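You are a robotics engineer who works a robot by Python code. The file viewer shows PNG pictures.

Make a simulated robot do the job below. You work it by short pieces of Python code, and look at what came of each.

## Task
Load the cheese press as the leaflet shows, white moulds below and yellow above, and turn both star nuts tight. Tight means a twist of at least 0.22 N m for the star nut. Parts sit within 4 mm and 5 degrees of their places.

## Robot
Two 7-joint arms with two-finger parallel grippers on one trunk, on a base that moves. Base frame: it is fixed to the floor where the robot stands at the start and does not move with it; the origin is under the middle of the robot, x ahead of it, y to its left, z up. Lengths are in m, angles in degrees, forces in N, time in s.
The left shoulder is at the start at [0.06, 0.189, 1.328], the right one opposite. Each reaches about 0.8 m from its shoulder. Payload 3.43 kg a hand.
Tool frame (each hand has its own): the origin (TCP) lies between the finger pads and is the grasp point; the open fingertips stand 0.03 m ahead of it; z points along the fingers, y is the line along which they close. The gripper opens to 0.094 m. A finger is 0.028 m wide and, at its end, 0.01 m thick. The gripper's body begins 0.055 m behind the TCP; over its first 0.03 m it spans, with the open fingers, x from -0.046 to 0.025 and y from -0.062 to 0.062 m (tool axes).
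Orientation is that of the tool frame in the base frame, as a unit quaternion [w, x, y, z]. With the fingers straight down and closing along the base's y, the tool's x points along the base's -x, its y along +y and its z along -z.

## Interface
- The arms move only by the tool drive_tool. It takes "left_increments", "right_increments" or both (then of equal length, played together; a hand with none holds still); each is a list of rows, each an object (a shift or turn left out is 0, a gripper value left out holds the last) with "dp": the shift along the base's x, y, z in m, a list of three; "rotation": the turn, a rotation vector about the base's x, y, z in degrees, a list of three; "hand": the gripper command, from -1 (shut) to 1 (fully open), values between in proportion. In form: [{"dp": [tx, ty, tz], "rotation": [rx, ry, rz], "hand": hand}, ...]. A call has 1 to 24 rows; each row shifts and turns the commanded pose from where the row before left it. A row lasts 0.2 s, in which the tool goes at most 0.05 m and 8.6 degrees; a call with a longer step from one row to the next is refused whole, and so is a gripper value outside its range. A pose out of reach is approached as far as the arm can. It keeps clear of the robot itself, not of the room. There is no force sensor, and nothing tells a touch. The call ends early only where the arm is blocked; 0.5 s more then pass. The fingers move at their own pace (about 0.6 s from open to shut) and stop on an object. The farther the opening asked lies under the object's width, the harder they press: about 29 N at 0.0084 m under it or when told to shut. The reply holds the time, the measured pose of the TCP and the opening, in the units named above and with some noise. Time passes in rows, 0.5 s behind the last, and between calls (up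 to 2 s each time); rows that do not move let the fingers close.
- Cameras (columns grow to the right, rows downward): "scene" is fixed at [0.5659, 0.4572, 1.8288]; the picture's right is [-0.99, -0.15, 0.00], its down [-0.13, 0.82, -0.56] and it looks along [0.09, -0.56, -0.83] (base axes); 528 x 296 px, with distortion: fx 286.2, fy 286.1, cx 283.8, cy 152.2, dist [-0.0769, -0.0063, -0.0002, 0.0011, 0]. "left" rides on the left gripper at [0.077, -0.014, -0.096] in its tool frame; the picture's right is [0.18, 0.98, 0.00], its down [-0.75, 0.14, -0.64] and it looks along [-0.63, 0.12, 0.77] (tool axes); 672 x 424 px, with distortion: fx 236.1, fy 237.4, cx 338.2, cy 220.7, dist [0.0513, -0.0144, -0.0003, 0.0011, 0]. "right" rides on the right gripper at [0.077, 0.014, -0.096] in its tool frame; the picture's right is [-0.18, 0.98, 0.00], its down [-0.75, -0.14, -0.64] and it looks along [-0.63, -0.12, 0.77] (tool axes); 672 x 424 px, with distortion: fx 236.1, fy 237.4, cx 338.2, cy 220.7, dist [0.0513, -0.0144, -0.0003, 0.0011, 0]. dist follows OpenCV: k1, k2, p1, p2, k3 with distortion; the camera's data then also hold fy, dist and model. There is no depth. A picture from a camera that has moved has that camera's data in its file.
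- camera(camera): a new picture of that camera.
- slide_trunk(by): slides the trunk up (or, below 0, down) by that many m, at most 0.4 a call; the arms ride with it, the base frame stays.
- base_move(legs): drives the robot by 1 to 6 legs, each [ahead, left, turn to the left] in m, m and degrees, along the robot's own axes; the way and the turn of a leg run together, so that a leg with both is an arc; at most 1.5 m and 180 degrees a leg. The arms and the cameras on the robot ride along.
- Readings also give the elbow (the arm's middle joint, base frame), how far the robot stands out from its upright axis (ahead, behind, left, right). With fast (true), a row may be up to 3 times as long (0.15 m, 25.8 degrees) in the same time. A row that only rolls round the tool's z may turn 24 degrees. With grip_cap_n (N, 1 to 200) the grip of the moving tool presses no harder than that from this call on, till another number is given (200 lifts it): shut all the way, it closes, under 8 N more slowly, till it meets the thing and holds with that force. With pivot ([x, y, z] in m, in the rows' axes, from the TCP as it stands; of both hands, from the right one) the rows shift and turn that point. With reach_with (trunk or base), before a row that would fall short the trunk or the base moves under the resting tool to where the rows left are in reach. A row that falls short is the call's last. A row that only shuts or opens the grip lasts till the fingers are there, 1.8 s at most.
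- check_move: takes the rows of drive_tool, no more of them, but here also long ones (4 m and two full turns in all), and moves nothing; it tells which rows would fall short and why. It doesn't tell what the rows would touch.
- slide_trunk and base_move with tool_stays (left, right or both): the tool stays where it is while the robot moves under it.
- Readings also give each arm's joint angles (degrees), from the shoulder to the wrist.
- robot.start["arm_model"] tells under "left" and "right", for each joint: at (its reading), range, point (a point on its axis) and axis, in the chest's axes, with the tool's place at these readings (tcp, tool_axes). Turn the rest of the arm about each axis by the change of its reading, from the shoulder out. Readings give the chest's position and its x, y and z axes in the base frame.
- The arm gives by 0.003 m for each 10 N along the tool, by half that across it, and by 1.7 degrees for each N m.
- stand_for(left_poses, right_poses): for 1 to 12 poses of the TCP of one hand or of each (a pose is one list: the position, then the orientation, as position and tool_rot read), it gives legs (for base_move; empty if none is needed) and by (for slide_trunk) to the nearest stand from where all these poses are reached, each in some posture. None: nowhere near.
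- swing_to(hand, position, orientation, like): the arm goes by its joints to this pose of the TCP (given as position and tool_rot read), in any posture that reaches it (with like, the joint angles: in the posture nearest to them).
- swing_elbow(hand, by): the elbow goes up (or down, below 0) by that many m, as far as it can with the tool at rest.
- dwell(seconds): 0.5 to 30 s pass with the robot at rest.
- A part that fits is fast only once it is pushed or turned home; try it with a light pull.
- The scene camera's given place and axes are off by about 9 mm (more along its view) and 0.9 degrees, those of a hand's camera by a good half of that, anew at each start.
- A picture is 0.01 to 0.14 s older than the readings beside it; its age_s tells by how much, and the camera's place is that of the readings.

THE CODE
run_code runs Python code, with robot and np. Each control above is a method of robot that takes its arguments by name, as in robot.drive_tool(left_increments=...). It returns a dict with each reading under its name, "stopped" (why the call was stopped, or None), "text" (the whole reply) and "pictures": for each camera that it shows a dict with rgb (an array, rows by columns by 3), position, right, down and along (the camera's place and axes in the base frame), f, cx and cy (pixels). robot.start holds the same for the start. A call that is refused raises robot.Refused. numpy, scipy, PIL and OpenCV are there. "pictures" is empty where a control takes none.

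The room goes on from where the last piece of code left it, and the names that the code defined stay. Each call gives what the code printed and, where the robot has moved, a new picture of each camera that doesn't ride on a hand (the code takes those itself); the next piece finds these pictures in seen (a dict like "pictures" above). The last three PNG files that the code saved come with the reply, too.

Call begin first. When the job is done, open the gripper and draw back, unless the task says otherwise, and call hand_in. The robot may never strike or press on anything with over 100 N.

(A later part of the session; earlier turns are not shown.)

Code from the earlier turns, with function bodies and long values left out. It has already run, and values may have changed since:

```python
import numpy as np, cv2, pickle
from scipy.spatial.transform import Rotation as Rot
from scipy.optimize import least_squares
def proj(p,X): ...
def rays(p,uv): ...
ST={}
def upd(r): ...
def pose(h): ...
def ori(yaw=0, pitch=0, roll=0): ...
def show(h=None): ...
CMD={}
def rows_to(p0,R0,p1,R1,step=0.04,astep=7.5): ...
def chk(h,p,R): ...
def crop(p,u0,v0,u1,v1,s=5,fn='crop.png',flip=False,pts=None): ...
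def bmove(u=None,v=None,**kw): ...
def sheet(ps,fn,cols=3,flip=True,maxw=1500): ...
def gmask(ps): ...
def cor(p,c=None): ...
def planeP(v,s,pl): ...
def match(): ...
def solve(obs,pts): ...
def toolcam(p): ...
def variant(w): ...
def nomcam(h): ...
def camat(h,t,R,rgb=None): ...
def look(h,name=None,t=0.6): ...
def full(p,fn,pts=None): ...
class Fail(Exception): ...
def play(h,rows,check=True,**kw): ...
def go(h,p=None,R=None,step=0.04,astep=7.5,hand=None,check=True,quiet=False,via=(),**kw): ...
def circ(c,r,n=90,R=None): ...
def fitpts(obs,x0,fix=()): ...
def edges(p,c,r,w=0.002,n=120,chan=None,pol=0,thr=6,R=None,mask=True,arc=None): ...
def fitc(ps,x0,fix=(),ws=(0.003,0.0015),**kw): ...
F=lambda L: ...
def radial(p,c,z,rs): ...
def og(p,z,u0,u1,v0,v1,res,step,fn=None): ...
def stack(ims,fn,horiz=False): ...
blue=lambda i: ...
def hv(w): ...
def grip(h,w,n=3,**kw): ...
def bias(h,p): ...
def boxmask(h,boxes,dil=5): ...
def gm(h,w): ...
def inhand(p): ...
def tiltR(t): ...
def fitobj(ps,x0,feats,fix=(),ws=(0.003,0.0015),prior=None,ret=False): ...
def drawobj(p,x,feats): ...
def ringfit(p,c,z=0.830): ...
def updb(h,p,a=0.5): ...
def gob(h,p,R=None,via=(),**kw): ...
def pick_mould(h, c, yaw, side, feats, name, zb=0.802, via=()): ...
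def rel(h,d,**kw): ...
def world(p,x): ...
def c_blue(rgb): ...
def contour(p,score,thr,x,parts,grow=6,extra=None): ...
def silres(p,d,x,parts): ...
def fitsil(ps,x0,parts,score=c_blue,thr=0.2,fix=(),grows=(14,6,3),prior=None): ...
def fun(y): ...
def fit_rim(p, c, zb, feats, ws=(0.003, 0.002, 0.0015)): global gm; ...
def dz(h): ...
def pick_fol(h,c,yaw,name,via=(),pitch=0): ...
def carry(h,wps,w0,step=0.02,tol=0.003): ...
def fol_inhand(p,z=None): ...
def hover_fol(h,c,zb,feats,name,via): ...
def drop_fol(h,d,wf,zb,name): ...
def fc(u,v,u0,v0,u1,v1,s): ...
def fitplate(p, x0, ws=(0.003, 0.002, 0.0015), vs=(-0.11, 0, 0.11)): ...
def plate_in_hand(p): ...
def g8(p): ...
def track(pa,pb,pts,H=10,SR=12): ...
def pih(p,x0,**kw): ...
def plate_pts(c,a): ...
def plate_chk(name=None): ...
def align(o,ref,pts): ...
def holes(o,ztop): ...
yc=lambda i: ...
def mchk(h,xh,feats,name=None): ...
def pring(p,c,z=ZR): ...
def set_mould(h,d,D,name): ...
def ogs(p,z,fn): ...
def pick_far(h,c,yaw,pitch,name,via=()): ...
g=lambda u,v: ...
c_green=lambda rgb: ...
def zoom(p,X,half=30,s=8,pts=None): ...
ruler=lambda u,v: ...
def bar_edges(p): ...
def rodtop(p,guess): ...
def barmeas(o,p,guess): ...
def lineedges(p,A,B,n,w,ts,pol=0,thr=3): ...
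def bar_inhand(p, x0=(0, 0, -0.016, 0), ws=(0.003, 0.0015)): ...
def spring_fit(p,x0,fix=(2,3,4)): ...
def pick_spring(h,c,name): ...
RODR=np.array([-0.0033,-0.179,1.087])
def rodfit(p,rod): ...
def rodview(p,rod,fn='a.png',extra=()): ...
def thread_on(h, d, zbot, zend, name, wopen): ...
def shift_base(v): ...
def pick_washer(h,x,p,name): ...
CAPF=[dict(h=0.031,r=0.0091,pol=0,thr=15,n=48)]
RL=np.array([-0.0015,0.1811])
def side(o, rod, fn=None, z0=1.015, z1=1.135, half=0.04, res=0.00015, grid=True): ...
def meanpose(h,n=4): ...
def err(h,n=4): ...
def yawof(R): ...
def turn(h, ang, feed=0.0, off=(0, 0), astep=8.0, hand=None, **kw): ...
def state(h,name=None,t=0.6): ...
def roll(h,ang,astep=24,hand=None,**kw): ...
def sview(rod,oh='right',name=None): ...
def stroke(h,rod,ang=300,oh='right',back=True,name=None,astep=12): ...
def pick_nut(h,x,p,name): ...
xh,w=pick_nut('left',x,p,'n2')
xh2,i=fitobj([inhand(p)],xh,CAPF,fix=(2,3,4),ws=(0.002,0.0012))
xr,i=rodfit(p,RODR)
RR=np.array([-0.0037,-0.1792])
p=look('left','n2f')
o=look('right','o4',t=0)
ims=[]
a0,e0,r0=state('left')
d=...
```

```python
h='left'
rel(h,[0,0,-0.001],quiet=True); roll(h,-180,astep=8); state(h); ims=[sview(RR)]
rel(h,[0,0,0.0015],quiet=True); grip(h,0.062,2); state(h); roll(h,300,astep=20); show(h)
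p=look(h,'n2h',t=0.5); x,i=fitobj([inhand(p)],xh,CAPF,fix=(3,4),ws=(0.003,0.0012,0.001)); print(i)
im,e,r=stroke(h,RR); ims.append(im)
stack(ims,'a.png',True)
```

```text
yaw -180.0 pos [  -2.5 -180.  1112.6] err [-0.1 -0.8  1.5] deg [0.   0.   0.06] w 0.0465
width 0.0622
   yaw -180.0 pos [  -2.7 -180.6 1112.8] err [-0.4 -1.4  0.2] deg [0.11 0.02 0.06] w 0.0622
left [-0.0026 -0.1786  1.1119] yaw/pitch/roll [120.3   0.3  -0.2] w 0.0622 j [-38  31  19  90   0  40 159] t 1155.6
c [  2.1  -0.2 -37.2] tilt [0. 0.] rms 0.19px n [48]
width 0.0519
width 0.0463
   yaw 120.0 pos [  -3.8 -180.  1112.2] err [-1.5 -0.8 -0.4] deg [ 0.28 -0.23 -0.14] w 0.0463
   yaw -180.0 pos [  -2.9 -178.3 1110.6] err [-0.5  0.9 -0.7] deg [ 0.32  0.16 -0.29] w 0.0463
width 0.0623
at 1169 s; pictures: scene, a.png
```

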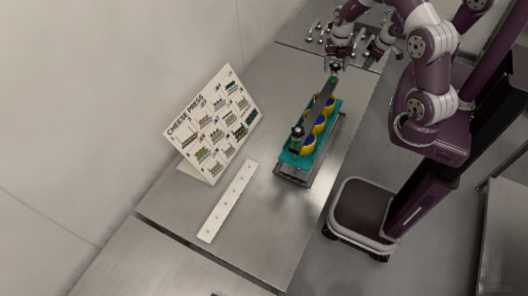

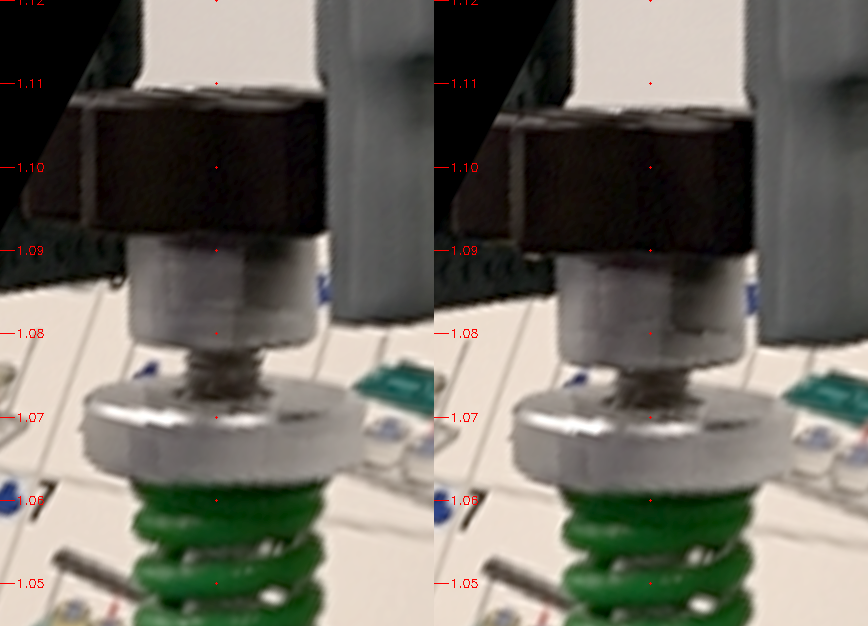

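```python
ims=[]
for k in range(3):
    im,e,r=stroke('left',RR); ims.append(im)
    if abs(e[2])>0.003: break
stack(ims,'a.png',True)
```

```text
width 0.0525
width 0.0464
   yaw 120.0 pos [  -1.6 -178.9 1111.2] err [ 0.8  0.3 -0.1] deg [ 0.19  0.17 -0.05] w 0.0464
   yaw -180.0 pos [  -2.5 -178.8 1110. ] err [-0.2  0.4 -0.1] deg [ 0.11  0.02 -0.05] w 0.0464
width 0.0621
width 0.0523
width 0.0462
   yaw 120.0 pos [  -2.6 -179.7 1110.4] err [-0.2 -0.5  0.3] deg [ 0.    0.   -0.05] w 0.0462
   yaw -180.0 pos [  -3.1 -178.9 1110. ] err [-0.8  0.3  1.2] deg [ 0.1   0.13 -0.18] w 0.0462
width 0.0628
width 0.0525
width 0.0462
   yaw 120.0 pos [  -2.9 -179.3 1109.1] err [-0.6 -0.1  0.3] deg [ 0.    0.   -0.14] w 0.0462
   yaw -180.0 pos [  -2.4 -179.9 1107.4] err [-0.1 -0.7 -0.2] deg [-0.03  0.23 -0.05] w 0.0462
width 0.0625
at 1209 s; pictures: scene, a.png
```

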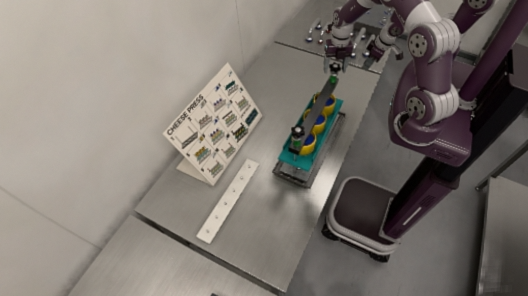

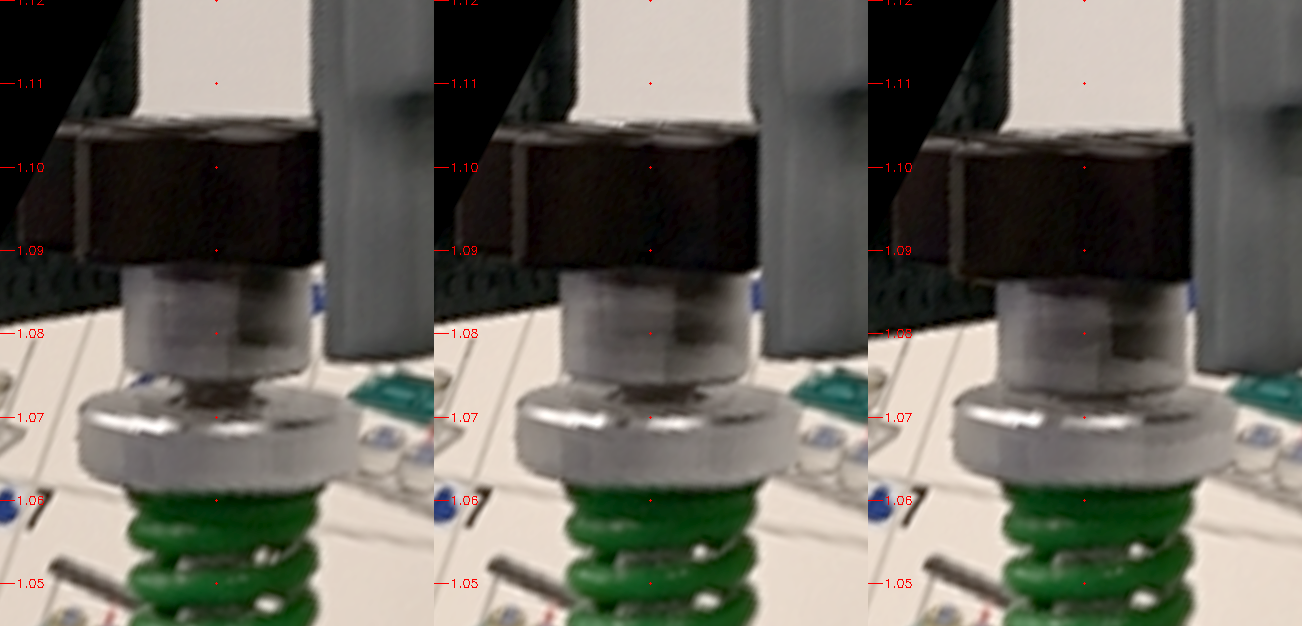

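```python
h='left'
def nutin(h,name=None,x0=None,t=0.5,fix=(3,4)):
    p=look(h,name,t=t); x,i=fitobj([inhand(p)],xh if x0 is None else x0,CAPF,fix=fix,ws=(0.003,0.0012,0.001)); return p,x,i
roll(h,-120,astep=20); rel(h,[0,0,0.003],quiet=True)
grip(h,0.052,0); w=grip(h,0,6,grip_cap_n=10); a0,e0,r0=state(h)
p,x0,i=nutin(h); print(i)
for k in range(7):
    rel(h,[0,0,-0.0015],step=0.0015,quiet=True); a,e,r=state(h,t=0.5); p,x,i=nutin(h,x0=x0,t=0); q,y,_=nutin(h,x0=x0,t=0,fix=(0,1,3,4)); print('      slid %.2f mm'%((y[2]-x0[2])*1000),i)
    if y[2]-x0[2]>0.0025: break
sview(RR).save('a.png')
```

```text
width 0.0521
width 0.0466
   yaw 0.0 pos [  -2.1 -180.  1111.5] err [ 0.3 -0.8  0.9] deg [-0.15  0.21 -0.16] w 0.0466
c [  1.2   0.  -39.5] tilt [0. 0.] rms 0.20px n [48]
   yaw 0.0 pos [  -2.1 -180.  1111.5] err [ 0.3 -0.8  2.4] deg [-0.15  0.21 -0.05] w 0.0466
      slid -0.02 mm c [  1.3   0.  -39.6] tilt [0. 0.] rms 0.21px n [48]
   yaw 0.0 pos [  -2.1 -180.  1111.4] err [ 0.3 -0.8  3.8] deg [-0.24  0.08 -0.05] w 0.0466
      slid 0.01 mm c [  1.3   0.  -39.6] tilt [0. 0.] rms 0.20px n [48]
left [-0.0021 -0.18    1.1114] yaw/pitch/roll [-0.  -0.1 -0.2] w 0.0471 j [-38  29  26  85   0  40  38] t 1217.5
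   err mm [ 0.3 -0.8  5.3] deg 0.3
   yaw 0.0 pos [  -2.1 -180.  1111.2] err [ 0.3 -0.8  5.1] deg [-0.13  0.1  -0.05] w 0.0467
      slid 0.19 mm c [  1.4   0.1 -39.5] tilt [0. 0.] rms 0.14px n [48]
left [-0.0029 -0.179   1.1098] yaw/pitch/roll [ 0.2  0.  -0.1] w 0.0471 j [-38  29  26  85   0  40  38] t 1218.5
   err mm [-0.5  0.2  5.2] deg 0.2
   yaw 0.0 pos [  -2.8 -178.9 1109.5] err [-0.5  0.3  4.9] deg [-0.24  0.08  0.18] w 0.0465
      slid 2.03 mm c [  1.2   0.1 -37.4] tilt [0. 0.] rms 0.14px n [48]
left [-0.0035 -0.1797  1.1092] yaw/pitch/roll [ 0.2  0.  -0.1] w 0.0471 j [-38  29  26  85   0  40  38] t 1219.4
   err mm [-1.2 -0.5  6.1] deg 0.2
   yaw 0.0 pos [  -3.5 -179.7 1109. ] err [-1.2 -0.5  5.9] deg [-0.11 -0.02  0.06] w 0.0468
      slid 3.33 mm c [  1.    0.1 -35.9] tilt [0. 0.] rms 0.13px n [48]
at 1220 s; pictures: scene, a.png
```

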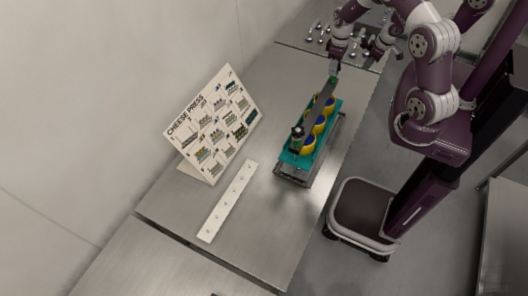

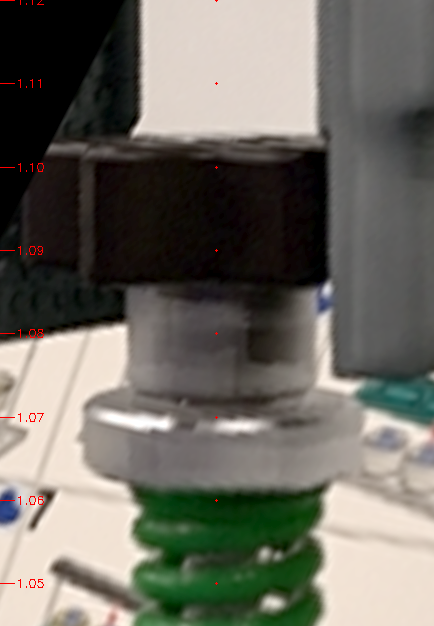

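```python
from scipy.ndimage import map_coordinates
def star_pts(x,ph,hh,n=120):
    th=np.linspace(0,2*np.pi,n,endpoint=False); a=np.abs(((np.degrees(th)-ph+30)%60)-30)
    r=np.interp(a,[0,4,8,15,22,27,30],[0.0234,0.0231,0.0221,0.0190,0.0167,0.0156,0.0154])
    return np.c_[x[0]+r*np.cos(th),x[1]+r*np.sin(th),np.full(n,x[2]+hh)]
def phase(p,x):
    # lobe direction in the hand frame (mod 60) from the dark outline
    q=inhand(p); g=cv2.GaussianBlur(q['rgb'].astype(np.float32).mean(2),(0,0),0.6); S=6
    c=proj(q,np.array([[x[0],x[1],x[2]+0.024]]))[0]; u0,v0=int(c[0])-70,int(c[1])-70
    G=cv2.resize(g[v0:v0+140,u0:u0+140],None,fx=S,fy=S,interpolation=cv2.INTER_LINEAR); G=np.minimum(G,70)
    def sc(ph):
        M=np.zeros(G.shape,np.uint8)
        for hh in np.linspace(0.0145,0.0300,9):
            uv=(proj(q,star_pts(x,ph,hh))-[u0,v0]+0.5)*S-0.5; cv2.fillPoly(M,[np.round(uv).astype(np.int32)],1)
        k=np.ones((11,11),np.uint8); o=cv2.dilate(M,k)-M; i=M-cv2.erode(M,k)
        return G[o>0].mean()-G[i>0].mean()
    A=np.arange(-30,30,3.); s=[sc(a) for a in A]; a=A[np.argmax(s)]; B=np.arange(a-3,a+3.1,0.5); s=[sc(b) for b in B]
    return B[np.argmax(s)],max(s)
def nutpic(p,x,ph,s=3):
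    q=inhand(p); return crop(p,270,120,410,280,s,None,flip=True,pts=proj(q,star_pts(x,ph,0.030,60)))
h='left'
grip(h,0.062,2); rel(h,[0,0,0.0042],quiet=True); state(h); roll(h,120,astep=20)
grip(h,0.052,0); w=grip(h,0,6,grip_cap_n=10); state(h)
p,x0,i=nutin(h); ph,s=phase(p,x0); print(i,ph,s); ims=[nutpic(p,x0,ph)]; sv=[]
rel(h,[0,0,-0.0008],quiet=True)
for k in range(6):
    roll(h,-50,astep=8); state(h); p,x,i=nutin(h,x0=x0,t=0); ph1,s=phase(p,x); print('      phase',ph1,round(s,1),i); ims.append(nutpic(p,x,ph1))
    if k in(2,5): sv.append(sview(RR))
    if abs((ph1-ph+30)%60-30)>8 and s>8: break
stack([stack(ims[:4],None,True),stack(ims[3:],None,True)],'a.png',False) if len(ims)==7 else stack(ims,'a.png',True)
sv.append(sview(RR)); stack(sv,'b.png',True)
```

```text
width 0.0615
   yaw 0.0 pos [  -2.1 -179.5 1107.1] err [ 0.2 -0.3 -0.2] deg [-0.13  0.1   0.06] w 0.0615
width 0.0519
width 0.0468
   yaw 120.0 pos [  -4.  -179.2 1107.3] err [-1.6  0.   0. ] deg [ 0.21 -0.08 -0.05] w 0.0468
c [  1.3   0.1 -36.8] tilt [0. 0.] rms 0.15px n [48] -1.0 8.610729
   yaw 70.0 pos [  -3.4 -179.4 1106.2] err [-1.  -0.2 -0.3] deg [ 0.08 -0.24 -0.08] w 0.0464
      phase 7.0 12.7 c [  2.    0.  -35.8] tilt [0. 0.] rms 0.14px n [48]
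   yaw 20.0 pos [  -3.4 -179.  1106.1] err [-1.1  0.2 -0.4] deg [-0.07 -0.15 -0.16] w 0.0457
      phase -19.5 21.5 c [  1.4   0.1 -35.2] tilt [0. 0.] rms 0.14px n [48]
at 1234 s; pictures: scene, a.png, b.png
```

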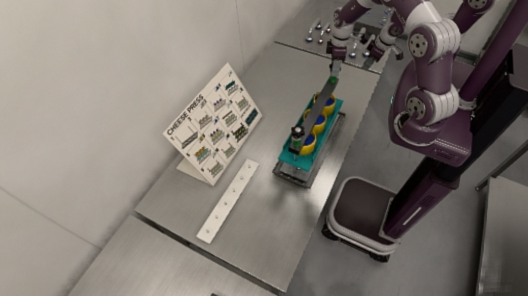

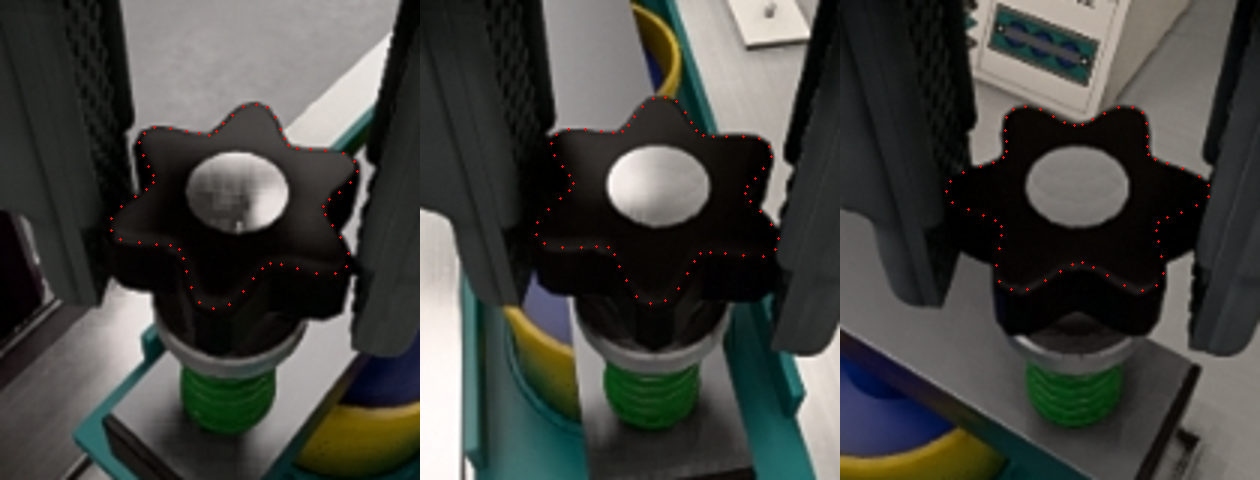

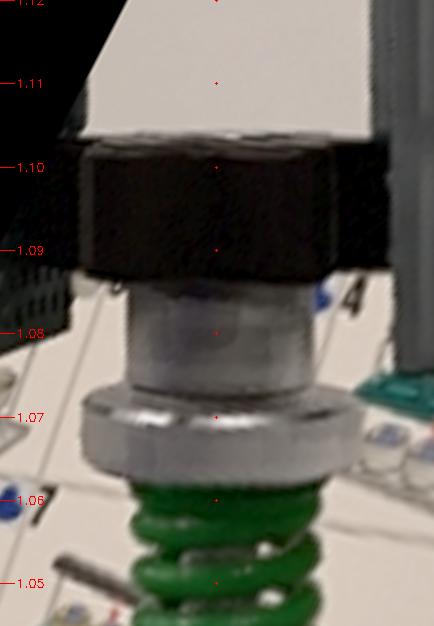

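```python
grip('left',0.062,2)
go('right',[-0.100,-0.335,1.000],ori(0,17))
o=look('right','o5'); print(o['position'])
side(o,RR,'a.png',z0=1.01,z1=1.11,half=0.035,res=0.00008)
u,v=np.round(proj(o,np.array([*RR,1.072]))[0]).astype(int); crop(o,max(u-50,0),v-45,min(u+50,672),min(v+45,424),10,'b.png',flip=True)
```

```text
width 0.0621
right [-0.1004 -0.3344  1.0003] yaw/pitch/roll [-0.1 16.8 -0.2] w 0.0197 j [  13  -15   90   98  159   10 -173] t 1235.4
   err mm [-0.4  0.6  0.3] deg 0.4
[-0.204  -0.3176  1.0739]
at 1236 s; pictures: scene, a.png, b.png
```

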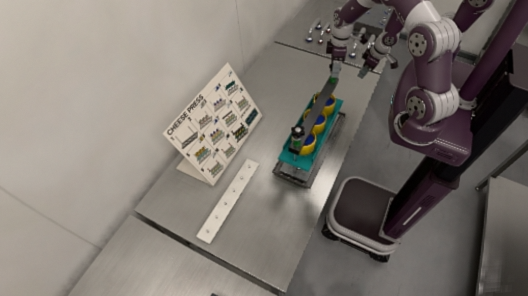

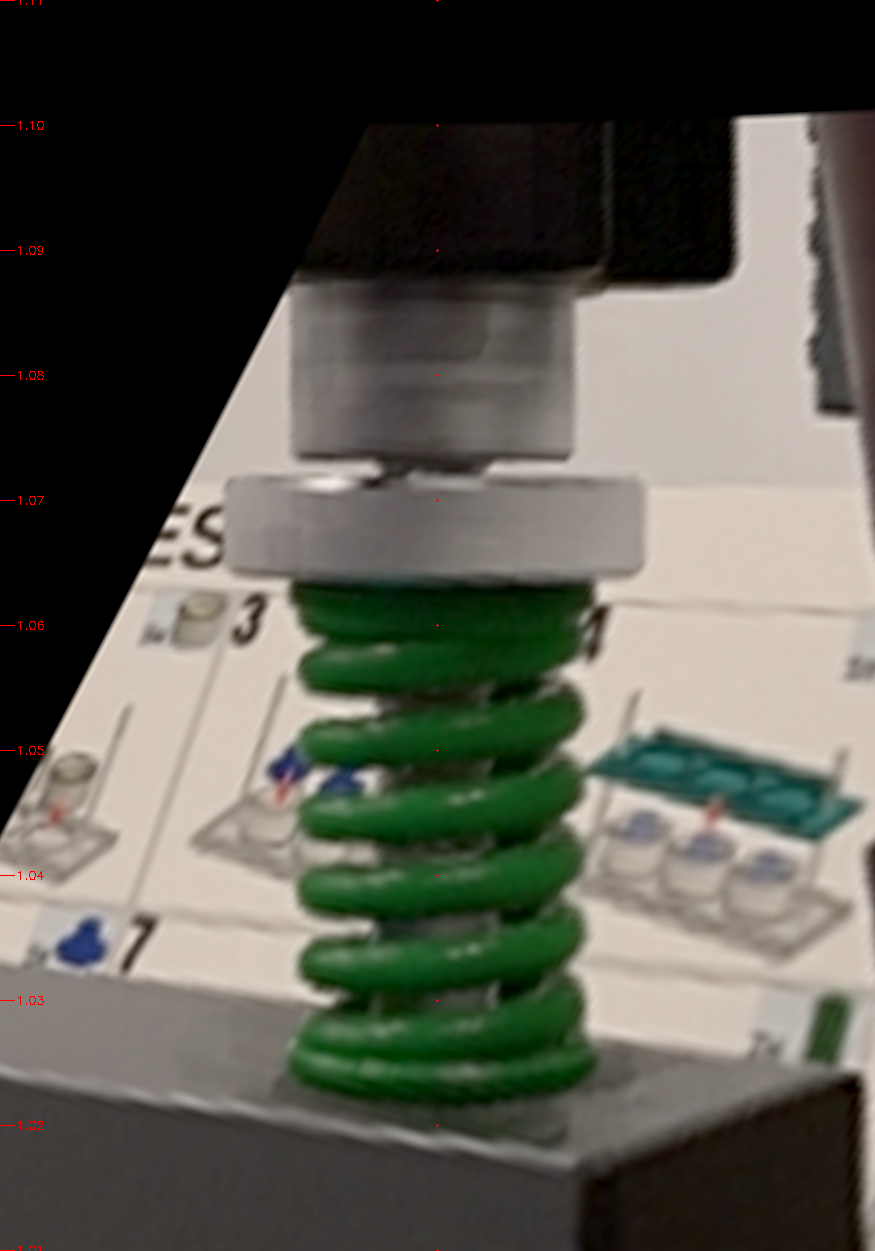

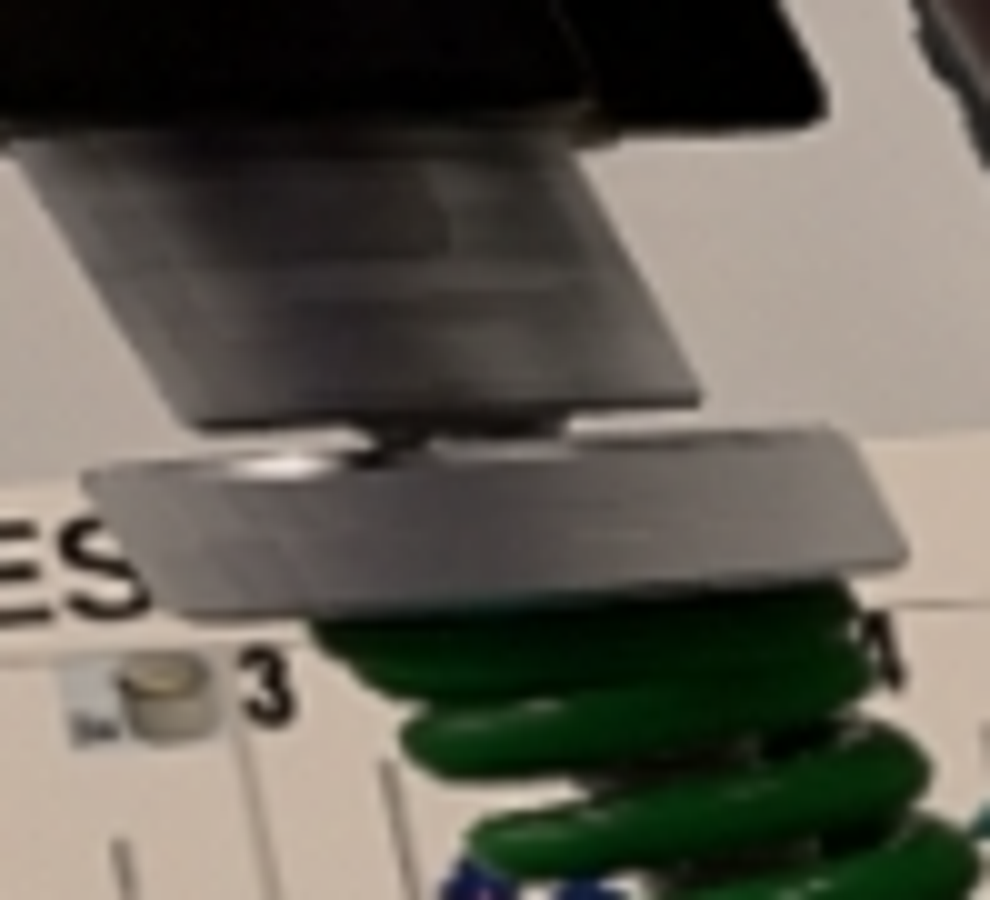

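```python
def azshift(p1,p2):
    # how far the hand turned (deg, + = left) between two pictures, from the far background
    g1,g2=[cv2.cvtColor(q['rgb'],cv2.COLOR_RGB2GRAY) for q in(p1,p2)]
    m=((gm(p1['cam'],p1['w'])==0)&(gm(p2['cam'],p2['w'])==0)).astype(np.uint8) if MASKINV else ((gm(p1['cam'],p1['w'])>0)&(gm(p2['cam'],p2['w'])>0)).astype(np.uint8)
    m=cv2.erode(m,np.ones((25,25),np.uint8))
    pts=cv2.goodFeaturesToTrack(g1,300,0.01,6,mask=m); n,st,er=cv2.calcOpticalFlowPyrLK(g1,g2,pts,None,winSize=(15,15),maxLevel=2)
    a=pts[st[:,0]>0,0]; b=n[st[:,0]>0,0]; d1=rays(p1,a); d2=rays(p1,b); C=p1['position']
    t=np.where(d1[:,2]<-0.05,(0.85-C[2])/np.minimum(d1[:,2],-0.05),5); X=C+d1*t[:,None]; ok=np.hypot(*(X[:,:2]-p1['tcp'][:2]).T)>0.25
    X=X[ok]; b=b[ok]; a=a[ok]
    def fun(y):
        R=Rot.from_rotvec(np.radians(y[:3])).as_matrix(); return (proj(p1,(X-p1['tcp'])@R+p1['tcp'])-b).ravel()
    s=least_squares(fun,np.zeros(3),loss='cauchy',f_scale=0.15); return np.round(s.x,3),len(X),round(float(np.median(np.abs(s.fun))),2)
mm=gm('left',0.0465); print(mm.shape,mm.dtype,mm[400,336],mm[20,336]); MASKINV=bool(mm[400,336])
h='left'
roll(h,40,astep=20); state(h)
grip(h,0.052,0); w=grip(h,0,6,grip_cap_n=15); state(h)
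p,x0,i=nutin(h); ph,s=phase(p,x0); print(i,ph,s); ims=[nutpic(p,x0,ph)]
for k in range(3):
    roll(h,-20,astep=4); state(h); p,x,i=nutin(h,x0=x0,t=0); ph1,s=phase(p,x); print('      phase',ph1,round(s,1),i,ST['left_joint angles'][6]); ims.append(nutpic(p,x,ph1))
grip(h,0.056,2); state(h); p2=look(h,t=0); print('spring-back',azshift(p,p2),ST['left_joint angles'][6])
stack(ims,'a.png',True); side(look('right',t=0),RR,'b.png',z0=1.05,z1=1.10,half=0.03,res=0.00008)
```

```text
(424, 672) uint8 1 0
   yaw 60.0 pos [  -3.3 -179.9 1107.5] err [-1.  -0.7  1. ] deg [-0.02 -0.16 -0.09] w 0.0621
width 0.0518
width 0.0467
   yaw 60.0 pos [  -3.4 -180.  1107.8] err [-1.1 -0.8  1.3] deg [ 0.02  0.16 -0.24] w 0.0467
c [  2.5   0.1 -36.1] tilt [0. 0.] rms 0.14px n [48] 0.0 15.5409355
   yaw 40.0 pos [  -2.5 -179.8 1108.7] err [-0.2 -0.6  2.2] deg [-0.1  -0.05  0.85] w 0.0457
      phase 18.5 16.5 c [  1.    0.1 -35.3] tilt [0. 0.] rms 0.12px n [48] 79.3
   yaw 20.0 pos [  -2.5 -179.8 1108.8] err [-0.2 -0.6  2.3] deg [0.07 0.15 0.18] w 0.0461
      phase -20.0 21.8 c [  0.9   0.1 -35.4] tilt [0. 0.] rms 0.17px n [48] 58.8
   yaw 0.0 pos [  -3.9 -178.7 1107.1] err [-1.6  0.5  0.6] deg [ 0.02 -0.11  0.29] w 0.0465
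      phase -0.5 21.2 c [  1.5   0.1 -35.4] tilt [0. 0.] rms 0.15px n [48] 39.2
width 0.0557
   yaw 0.0 pos [  -4.1 -179.2 1107.2] err [-1.7 -0.   0.7] deg [ 0.15 -0.21 -0.29] w 0.0557
spring-back (array([ 0.021,  0.093, -0.515]), 111, 0.18) 38.7
at 1249 s; pictures: scene, a.png, b.png
```

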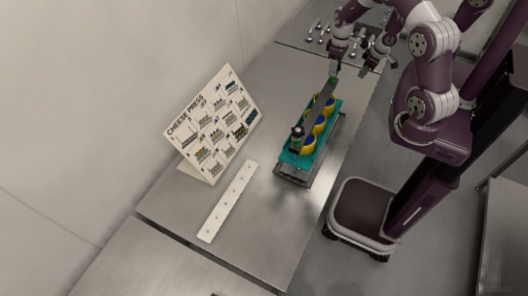

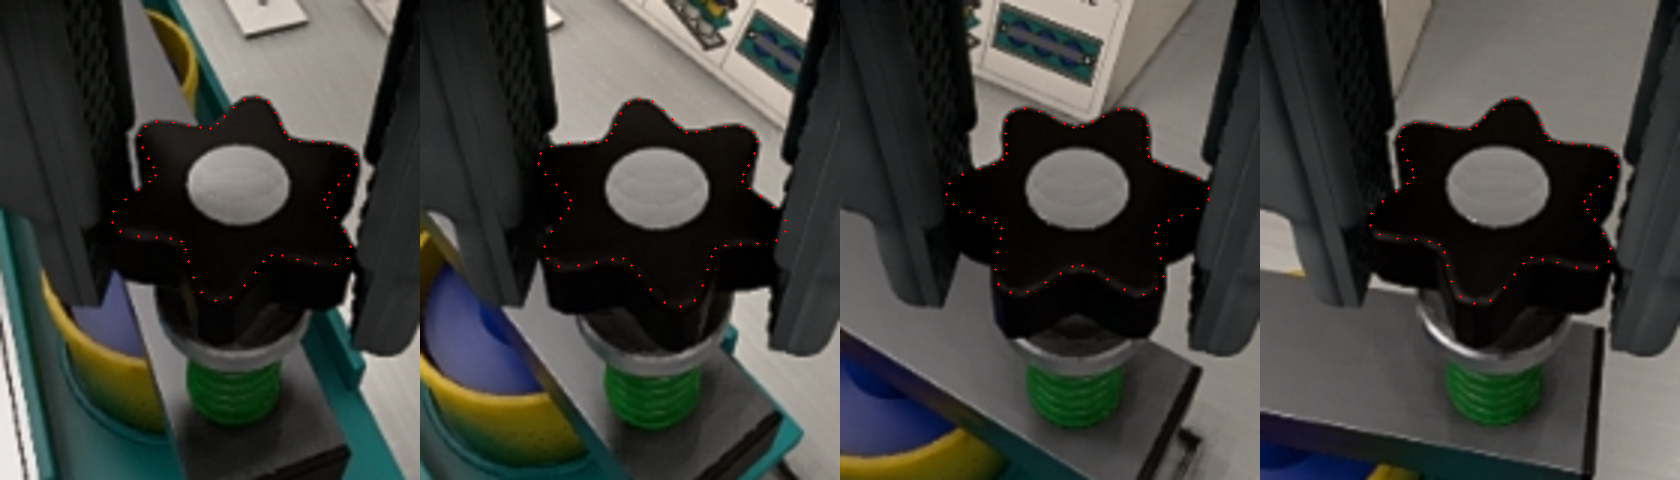

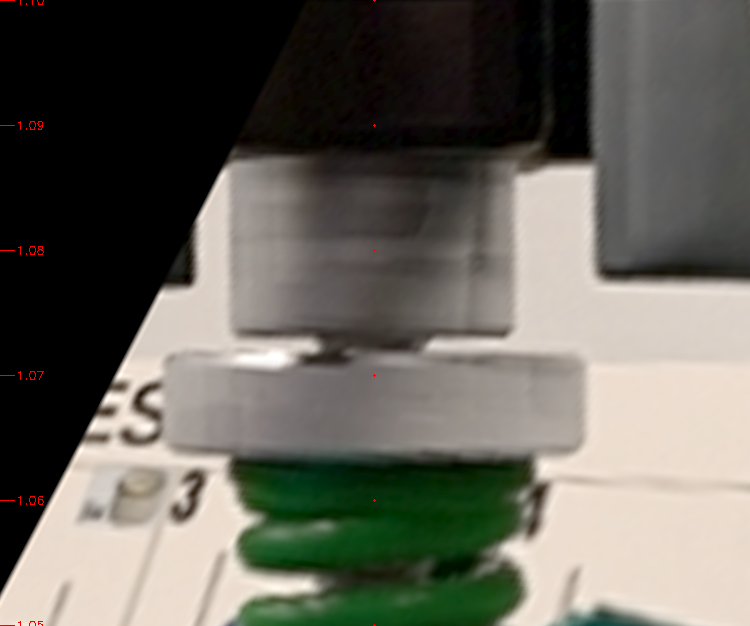

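```python
h='left'
p,x,i=nutin(h); print(i,phase(p,x)); pfree=p
# centre the hand on the nut, then take the full grip
grip(h,0.052,0); w=grip(h,0,4,grip_cap_n=200); state(h)
pa,x0,i=nutin(h,t=0); print(i,phase(pa,x0),ST['left_joint angles'][6]); tot=0
for k in range(5):
    roll(h,-0.8); tot-=0.8; state(h); p,x,i=nutin(h,x0=x0,t=0); s,n,e=azshift(pa,p)
    print('      asked %.1f turned %.2f lag %.2f -> %.2f Nm'%(tot,s[2],s[2]-tot,(s[2]-tot)/1.7),'phase',phase(p,x)[0],'j7',ST['left_joint angles'][6])
    if s[2]-tot>1.5: break
grip(h,0.056,2); state(h); p2,x2,i=nutin(h,t=0); print('spring-back',azshift(p,p2),ST['left_joint angles'][6],'world phase',phase(p2,x2)[0]+yawof(p2['R']))
side(look('right',t=0),RR,'b.png',z0=1.05,z1=1.10,half=0.03,res=0.00008)
```

```text
c [  1.7   0.7 -35.6] tilt [0. 0.] rms 0.13px n [48] (np.float64(0.0), np.float32(22.123638))
width 0.0517
width 0.0461
   yaw 0.0 pos [  -2.8 -178.7 1107.5] err [-0.4  0.5  1. ] deg [ 0.03 -0.23 -0.29] w 0.0461
c [  1.2   0.1 -35.7] tilt [0. 0.] rms 0.14px n [48] (np.float64(0.0), np.float32(20.212896)) 38.5
   yaw -0.8 pos [  -2.8 -178.7 1107.5] err [-0.4  0.5  1. ] deg [-0.1  -0.13  0.39] w 0.0461
      asked -0.8 turned -0.14 lag 0.66 -> 0.39 Nm phase 0.0 j7 38.4
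   yaw -1.6 pos [  -2.8 -178.7 1107.5] err [-0.4  0.5  1. ] deg [-0.11 -0.02  1.08] w 0.0461
      asked -1.6 turned -0.24 lag 1.35 -> 0.80 Nm phase 0.5 j7 38.2
   yaw -2.4 pos [  -3.2 -178.7 1107.4] err [-0.8  0.5  0.9] deg [ 0.13 -0.1   0.84] w 0.046
      asked -2.4 turned -1.41 lag 0.99 -> 0.58 Nm phase 1.0 j7 37.0
   yaw -3.2 pos [  -3.6 -179.2 1106.6] err [-1.2  0.   0.1] deg [-0.01  0.11  0.82] w 0.046
      asked -3.2 turned -2.08 lag 1.12 -> 0.66 Nm phase 2.0 j7 36.4
   yaw -4.0 pos [  -3.2 -179.1 1106.6] err [-0.8  0.   0.1] deg [-0.13  0.1   0.58] w 0.046
      asked -4.0 turned -3.12 lag 0.88 -> 0.52 Nm phase 2.5 j7 35.0
width 0.0564
   yaw -4.0 pos [  -3.3 -179.6 1106.7] err [-1.  -0.4  0.2] deg [-0.14  0.21  0.11] w 0.0564
spring-back (array([ 0.03 ,  0.035, -0.499]), 145, 0.19) 34.6 world phase 0.1497379014332032
at 1259 s; pictures: scene, b.png
```

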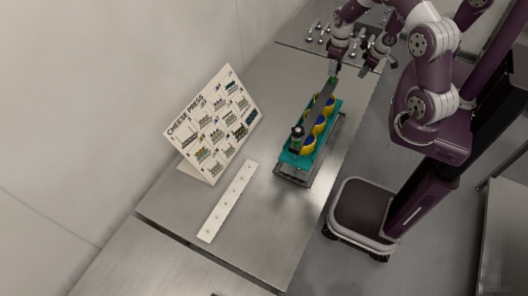

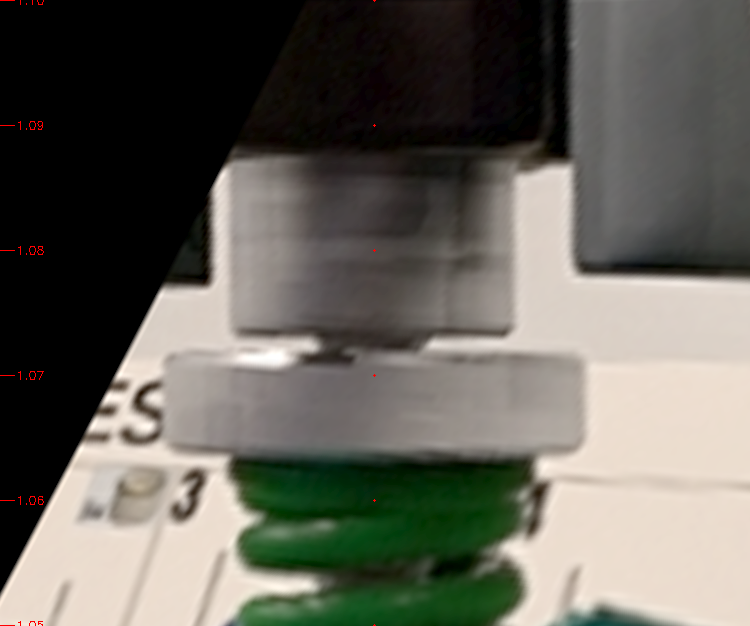

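```python
grip('left',0.066,1); rel('left',[0,0,0.07],step=0.015,quiet=True)
p=look('left','n2z'); x,i=fitobj([p],[*RR,1.0733,0,0],CAPF,fix=(2,3,4),ws=(0.003,0.0012)); print('right nut',i)
go('right',[-0.106,-0.42,1.20],ori(0,0),via=[([-0.107,-0.345,1.04],ori(0,17)),([-0.11,-0.37,1.12],ori(0,8))],step=0.02,astep=3)
show()
```

```text
width 0.0661
right nut c [  -4.2 -179.2 1073.3] tilt [0. 0.] rms 0.16px n [48]
Traceback (most recent call last):
  File "code172", line 3, in <module>
    go('right',[-0.106,-0.42,1.20],ori(0,0),via=[([-0.107,-0.345,1.04],ori(0,17)),([-0.11,-0.37,1.12],ori(0,8))],step=0.02,astep=3)
    ~~^^^^^^^^^^^^^^^^^^^^^^^^^^^^^^^^^^^^^^^^^^^^^^^^^^^^^^^^^^^^^^^^^^^^^^^^^^^^^^^^^^^^^^^^^^^^^^^^^^^^^^^^^^^^^^^^^^^^^^^^^^^^^
  File "code24", line 22, in go
    r=play(h,rows,check,**kw); CMD[h]=(p1,R1)
  File "code24", line 10, in play
    raise Fail('check(%d): '%i+t)
Fail: check(0): right hand would fall short: row 8 (row 8: joint 4 at its end (1 is at the shoulder); short by 0.008 m and 1.0 degrees; another posture of the arm reaches the last pose; with reach_with the robot looks for a place from which the rows are in reach)
at 1261 s; pictures: scene
```

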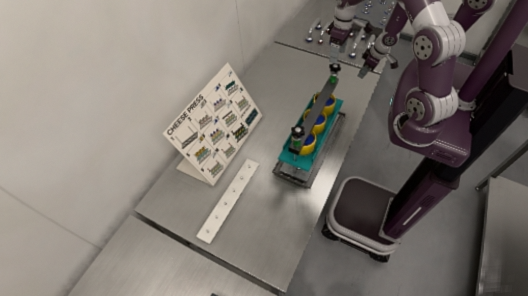

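```python
def chkpath(h,wps,step=0.03,astep=5):
    p0,R0=CMD.get(h) or pose(h); rows=[]
    for q,R in wps: rows+=rows_to(p0,R0,np.array(q,float),R,step,astep); p0,R0=np.array(q,float),R
    return len(rows),robot.check_move(**{h+'_increments':rows[:24]})['text']
C=[[([-0.07,-0.40,1.02],ori(0,0)),([-0.07,-0.42,1.20],ori(0,0))],
   [([-0.05,-0.42,1.02],ori(0,10)),([-0.05,-0.42,1.20],ori(0,10))],
   [([-0.10,-0.36,1.02],ori(0,0)),([-0.10,-0.42,1.20],ori(0,0))]]
for c in C: print(chkpath('right',c))
```

```text
(11, "right hand would fall short: row 5, 6, 7, 8, 9, 10, 11 (row 5: the arm can't take that pose from this posture; short by 0.027 m and 0.0 degrees; another posture of the arm reaches the last pose; with reach_with the robot looks for a place from which the rows are in reach)")
(10, 'every row is in reach')
(11, 'right hand would fall short: row 6, 7, 8, 9, 10, 11 (row 6: joint 4, 7 at its end (1 is at the shoulder); short by 0.01 m and 0.0 degrees; another posture of the arm reaches the last pose; with reach_with the robot looks for a place from which the rows are in reach)')
at 1261 s; pictures: scene
```

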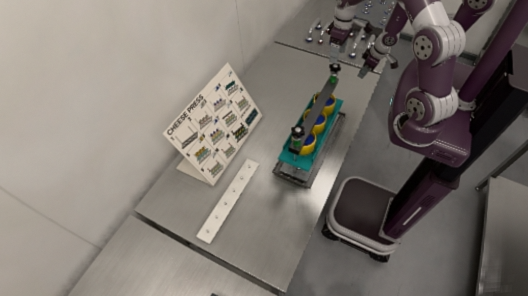

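```python
go('right',[-0.05,-0.42,1.20],ori(0,10),via=[([-0.05,-0.42,1.02],ori(0,10))],step=0.03,astep=5)
show(); print({k:ST[k] for k in('left_elbow','right_elbow')})
```

```text
right [-0.0497 -0.4174  1.1999] yaw/pitch/roll [ 0.3 10.1 -0.3] w 0.0197 j [ 26  20 -16 141   9  27 -35] t 1264.2
   err mm [ 0.3  2.6 -0.1] deg 0.4
left [-0.0033 -0.1798  1.177 ] yaw/pitch/roll [-3.9 -0.2 -0. ] w 0.0661 j [-38  23  22  85   0  50  35] t 1264.2
right [-0.0497 -0.4174  1.1999] yaw/pitch/roll [ 0.3 10.1 -0.3] w 0.0197 j [ 26  20 -16 141   9  27 -35] t 1264.2
{'left_elbow': [0.3688, -0.2751, 1.5311], 'right_elbow': [0.2102, -0.539, 1.6044]}
at 1264 s; pictures: scene
```

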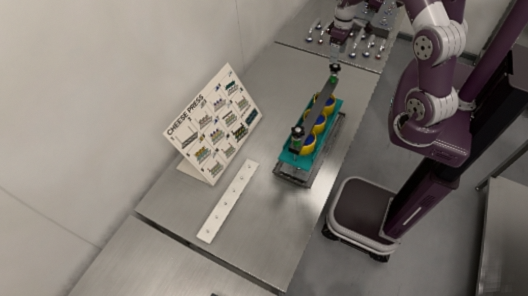

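```python
go('right',[-0.09,-0.42,1.20],ori(0,0),quiet=True)
shift_base(0.20); show()
gob('left',[RL[0],RL[1],1.155],ori(0,0),via=[([RL[0],RL[1],1.175],ori(0,0))],hand=hv(0.062))
p=look('left','n3a'); updb('left',p,0.8); x,i=fitobj([p],[*RL,1.0735,0,0],CAPF,fix=(2,3,4),ws=(0.003,0.0012)); print('left nut',i)
print(chkpath('right',[([-0.09,-0.03,1.10],ori(0,5)),([-0.085,0.015,1.00],ori(0,15))]))
crop(p,270,80,410,260,5,'a.png',flip=True,pts=drawobj(p,x,CAPF))
```

```text
base [-0.3986  0.1994 -0.5   ]
left [-0.0044  0.1275  1.1761] yaw/pitch/roll [-3.8 -0.1 -0.4] w 0.0661 j [-38  23  22  85   0  50  35] t 1267.6
right [-0.0935 -0.1129  1.2033] yaw/pitch/roll [ 0.2  0.2 -0.4] w 0.0197 j [ 27  18 -15 141   0  36 -28] t 1267.6
left [-0.0015  0.1742  1.1552] yaw/pitch/roll [-0.3  0.1  0.4] w 0.0625 j [-32  19  26  92   0  43  33] t 1268.8
   err mm [ 0.  -6.9  0.2] deg 0.5
left nut c [  -2.7  180.6 1073.5] tilt [0. 0.] rms 0.20px n [48]
(9, 'every row is in reach')
at 1269 s; pictures: scene, a.png
```

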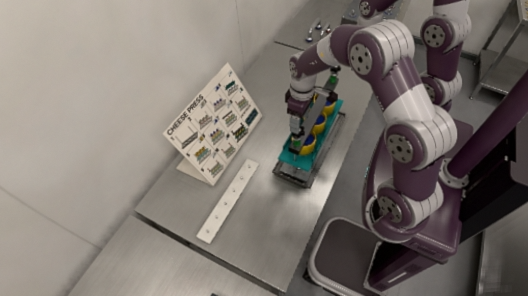

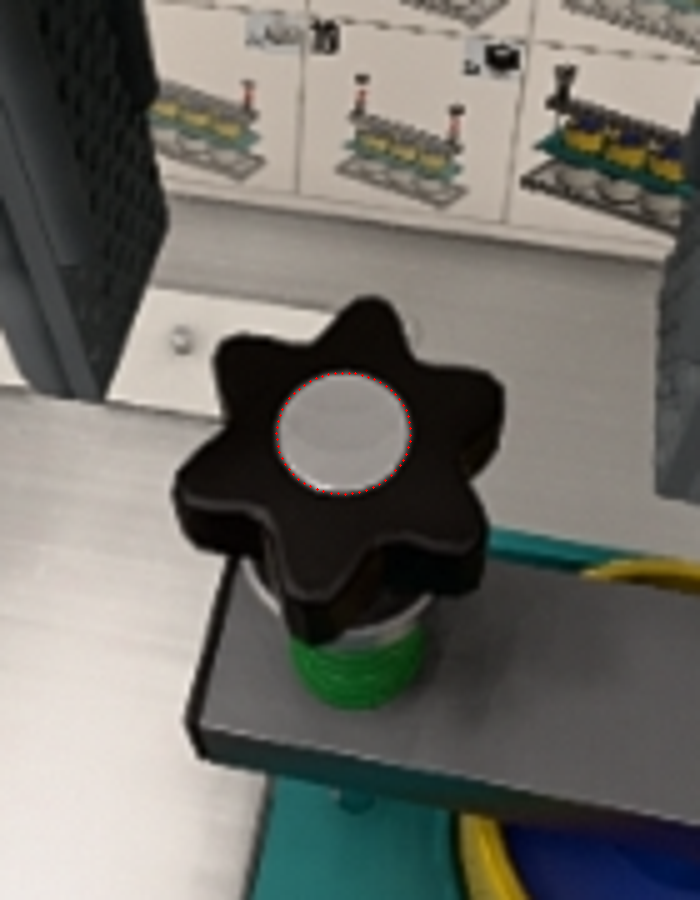

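```python
h='left'
rel(h,[*(x[:2]-p['tcp'][:2]),1.14-p['tcp'][2]],quiet=True) ; p=look(h,'n3b'); x,i=fitobj([p],[*RL,1.0735,0,0],CAPF,fix=(2,3,4),ws=(0.003,0.0012)); print('left nut',i,p['tcp'])
assert np.linalg.norm(x[:2]-p['tcp'][:2])<0.003
rel(h,[*(x[:2]-p['tcp'][:2]),1.108-p['tcp'][2]],step=0.008,quiet=True)
CMD[h]=(pose(h)[0],CMD[h][1])
p,x0,i=nutin(h); print(i,phase(p,x0),p['tcp'])
W=[([-0.105,-0.03,1.08],ori(0,3)),([-0.105,0.015,1.00],ori(0,15))]; print(chkpath('right',W))
go('right',*W[1],via=[W[0]],step=0.03,astep=5)
o=look('right','o6'); side(o,RL,'a.png',z0=1.01,z1=1.11,half=0.035,res=0.0001); full(o,'b.png')
```

```text
left [-0.0004  0.1799  1.1397] yaw/pitch/roll [-0.3  0.1  0.4] w 0.0625 j [-31  19  28  92   0  41  32] t 1270.2
   err mm [ 1.6 -7.5  0.1] deg 0.5
left nut c [  -1.1  181.1 1073.5] tilt [0. 0.] rms 0.22px n [48] [-0.0013  0.1803  1.1396]
left [-0.0018  0.1814  1.1085] yaw/pitch/roll [-0.3  0.1  0.4] w 0.0625 j [-31  22  30  92   0  36  32] t 1272.1
   err mm [-0.  -6.8  0.5] deg 0.5
c [  0.8  -0.3 -36.2] tilt [0. 0.] rms 0.16px n [48] (np.float64(0.0), np.float32(20.581863)) [-0.0021  0.1813  1.1081]
(9, 'every row is in reach')
right [-0.1053  0.016   1.0006] yaw/pitch/roll [-0.3 15.1 -0.2] w 0.0197 j [ -2 -14  79 109   5  -9  -3] t 1274.9
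   err mm [-0.3  1.   0.6] deg 0.4
at 1276 s; pictures: scene, a.png, b.png
```

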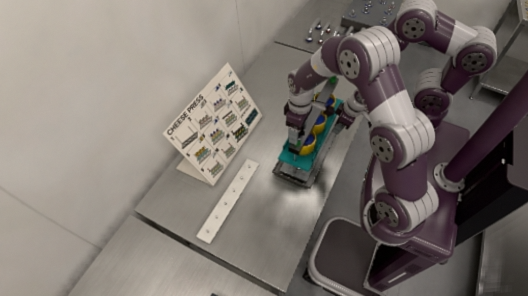

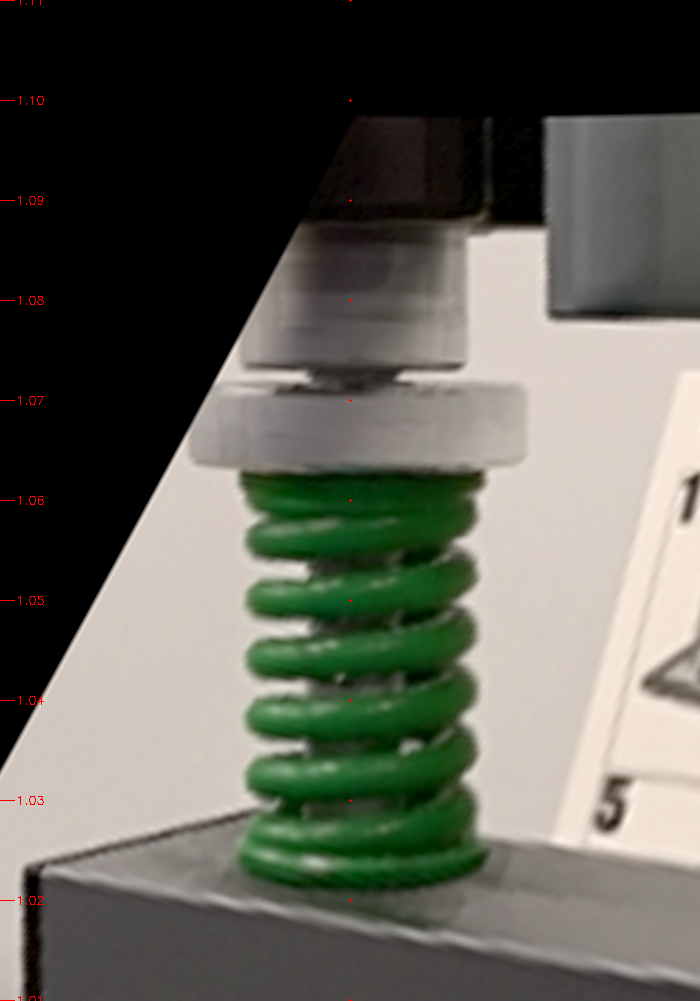

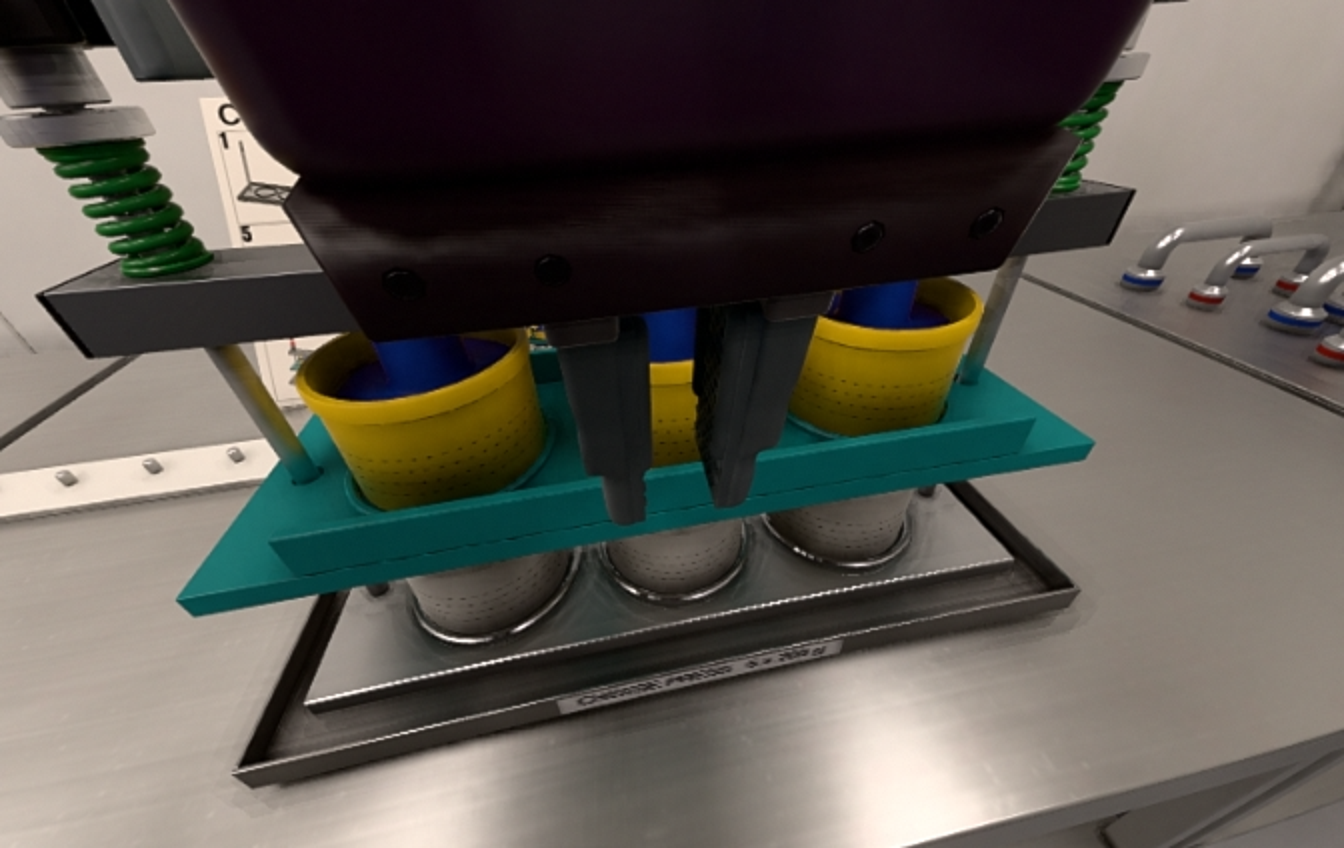

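```python
h='left'
roll(h,60,astep=20); state(h)
grip(h,0.052,0); w=grip(h,0,6,grip_cap_n=15); state(h)
p,x0,i=nutin(h); ph,s=phase(p,x0); print(i,ph,s); ims=[nutpic(p,x0,ph)]; last=ph; turned=0
for k in range(6):
    roll(h,-20,astep=4); state(h); p,x,i=nutin(h,x0=x0,t=0); ph1,s=phase(p,x); slip=(ph1-last+25)%60-25; last=ph1; turned+=20-slip
    print('      phase',ph1,round(s,1),'slip',slip,'nut turned',turned); ims.append(nutpic(p,x,ph1,2.5 if False else 3))
    if slip>14: break
grip(h,0.056,2); state(h); p2=look(h,t=0); print('spring-back',azshift(p,p2))
stack(ims[-4:],'a.png',True); side(look('right',t=0),RL,'b.png',z0=1.05,z1=1.10,half=0.03,res=0.00008)
```

```text
yaw 60.0 pos [  -1.7  181.3 1108.4] err [ 0.1 -0.1 -0.1] deg [0.04 0.32 0.02] w 0.0625
width 0.0521
width 0.0468
   yaw 60.0 pos [  -1.2  183.4 1108.6] err [0.6 2.  0.1] deg [0.13 0.39 0.02] w 0.0468
c [ -0.5   0.1 -36.7] tilt [0. 0.] rms 0.13px n [48] -1.5 17.218721
   yaw 40.0 pos [  -0.9  183.  1108.5] err [1.  1.7 0. ] deg [0.25 0.27 0.04] w 0.0468
      phase -1.0 19.4 slip 0.5 nut turned 19.5
   yaw 20.0 pos [  -0.2  180.8 1108. ] err [ 1.6 -0.5 -0.5] deg [ 0.51 -0.07  0.52] w 0.0468
      phase -1.0 19.3 slip 0.0 nut turned 39.5
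   yaw -0.0 pos [  -0.8  182.  1109. ] err [1.1 0.6 0.5] deg [ 0.05 -0.34  0.18] w 0.0456
      phase 12.5 17.4 slip 13.5 nut turned 46.0
   yaw -20.0 pos [  -0.9  182.  1108.9] err [0.9 0.6 0.4] deg [-0.12 -0.23  1.09] w 0.0454
      phase 17.5 19.6 slip 5.0 nut turned 61.0
   yaw -40.0 pos [  -2.9  182.1 1108.8] err [-1.1  0.7  0.3] deg [ 0.11 -0.02  0.07] w 0.046
      phase -21.5 21.8 slip 21.0 nut turned 60.0
width 0.0557
   yaw -40.0 pos [  -0.8  183.3 1108.4] err [ 1.   1.9 -0.1] deg [ 0.11 -0.02  0.07] w 0.0557
spring-back (array([0.08 , 0.021, 0.089]), 178, 0.2)
at 1293 s; pictures: scene, a.png, b.png
```

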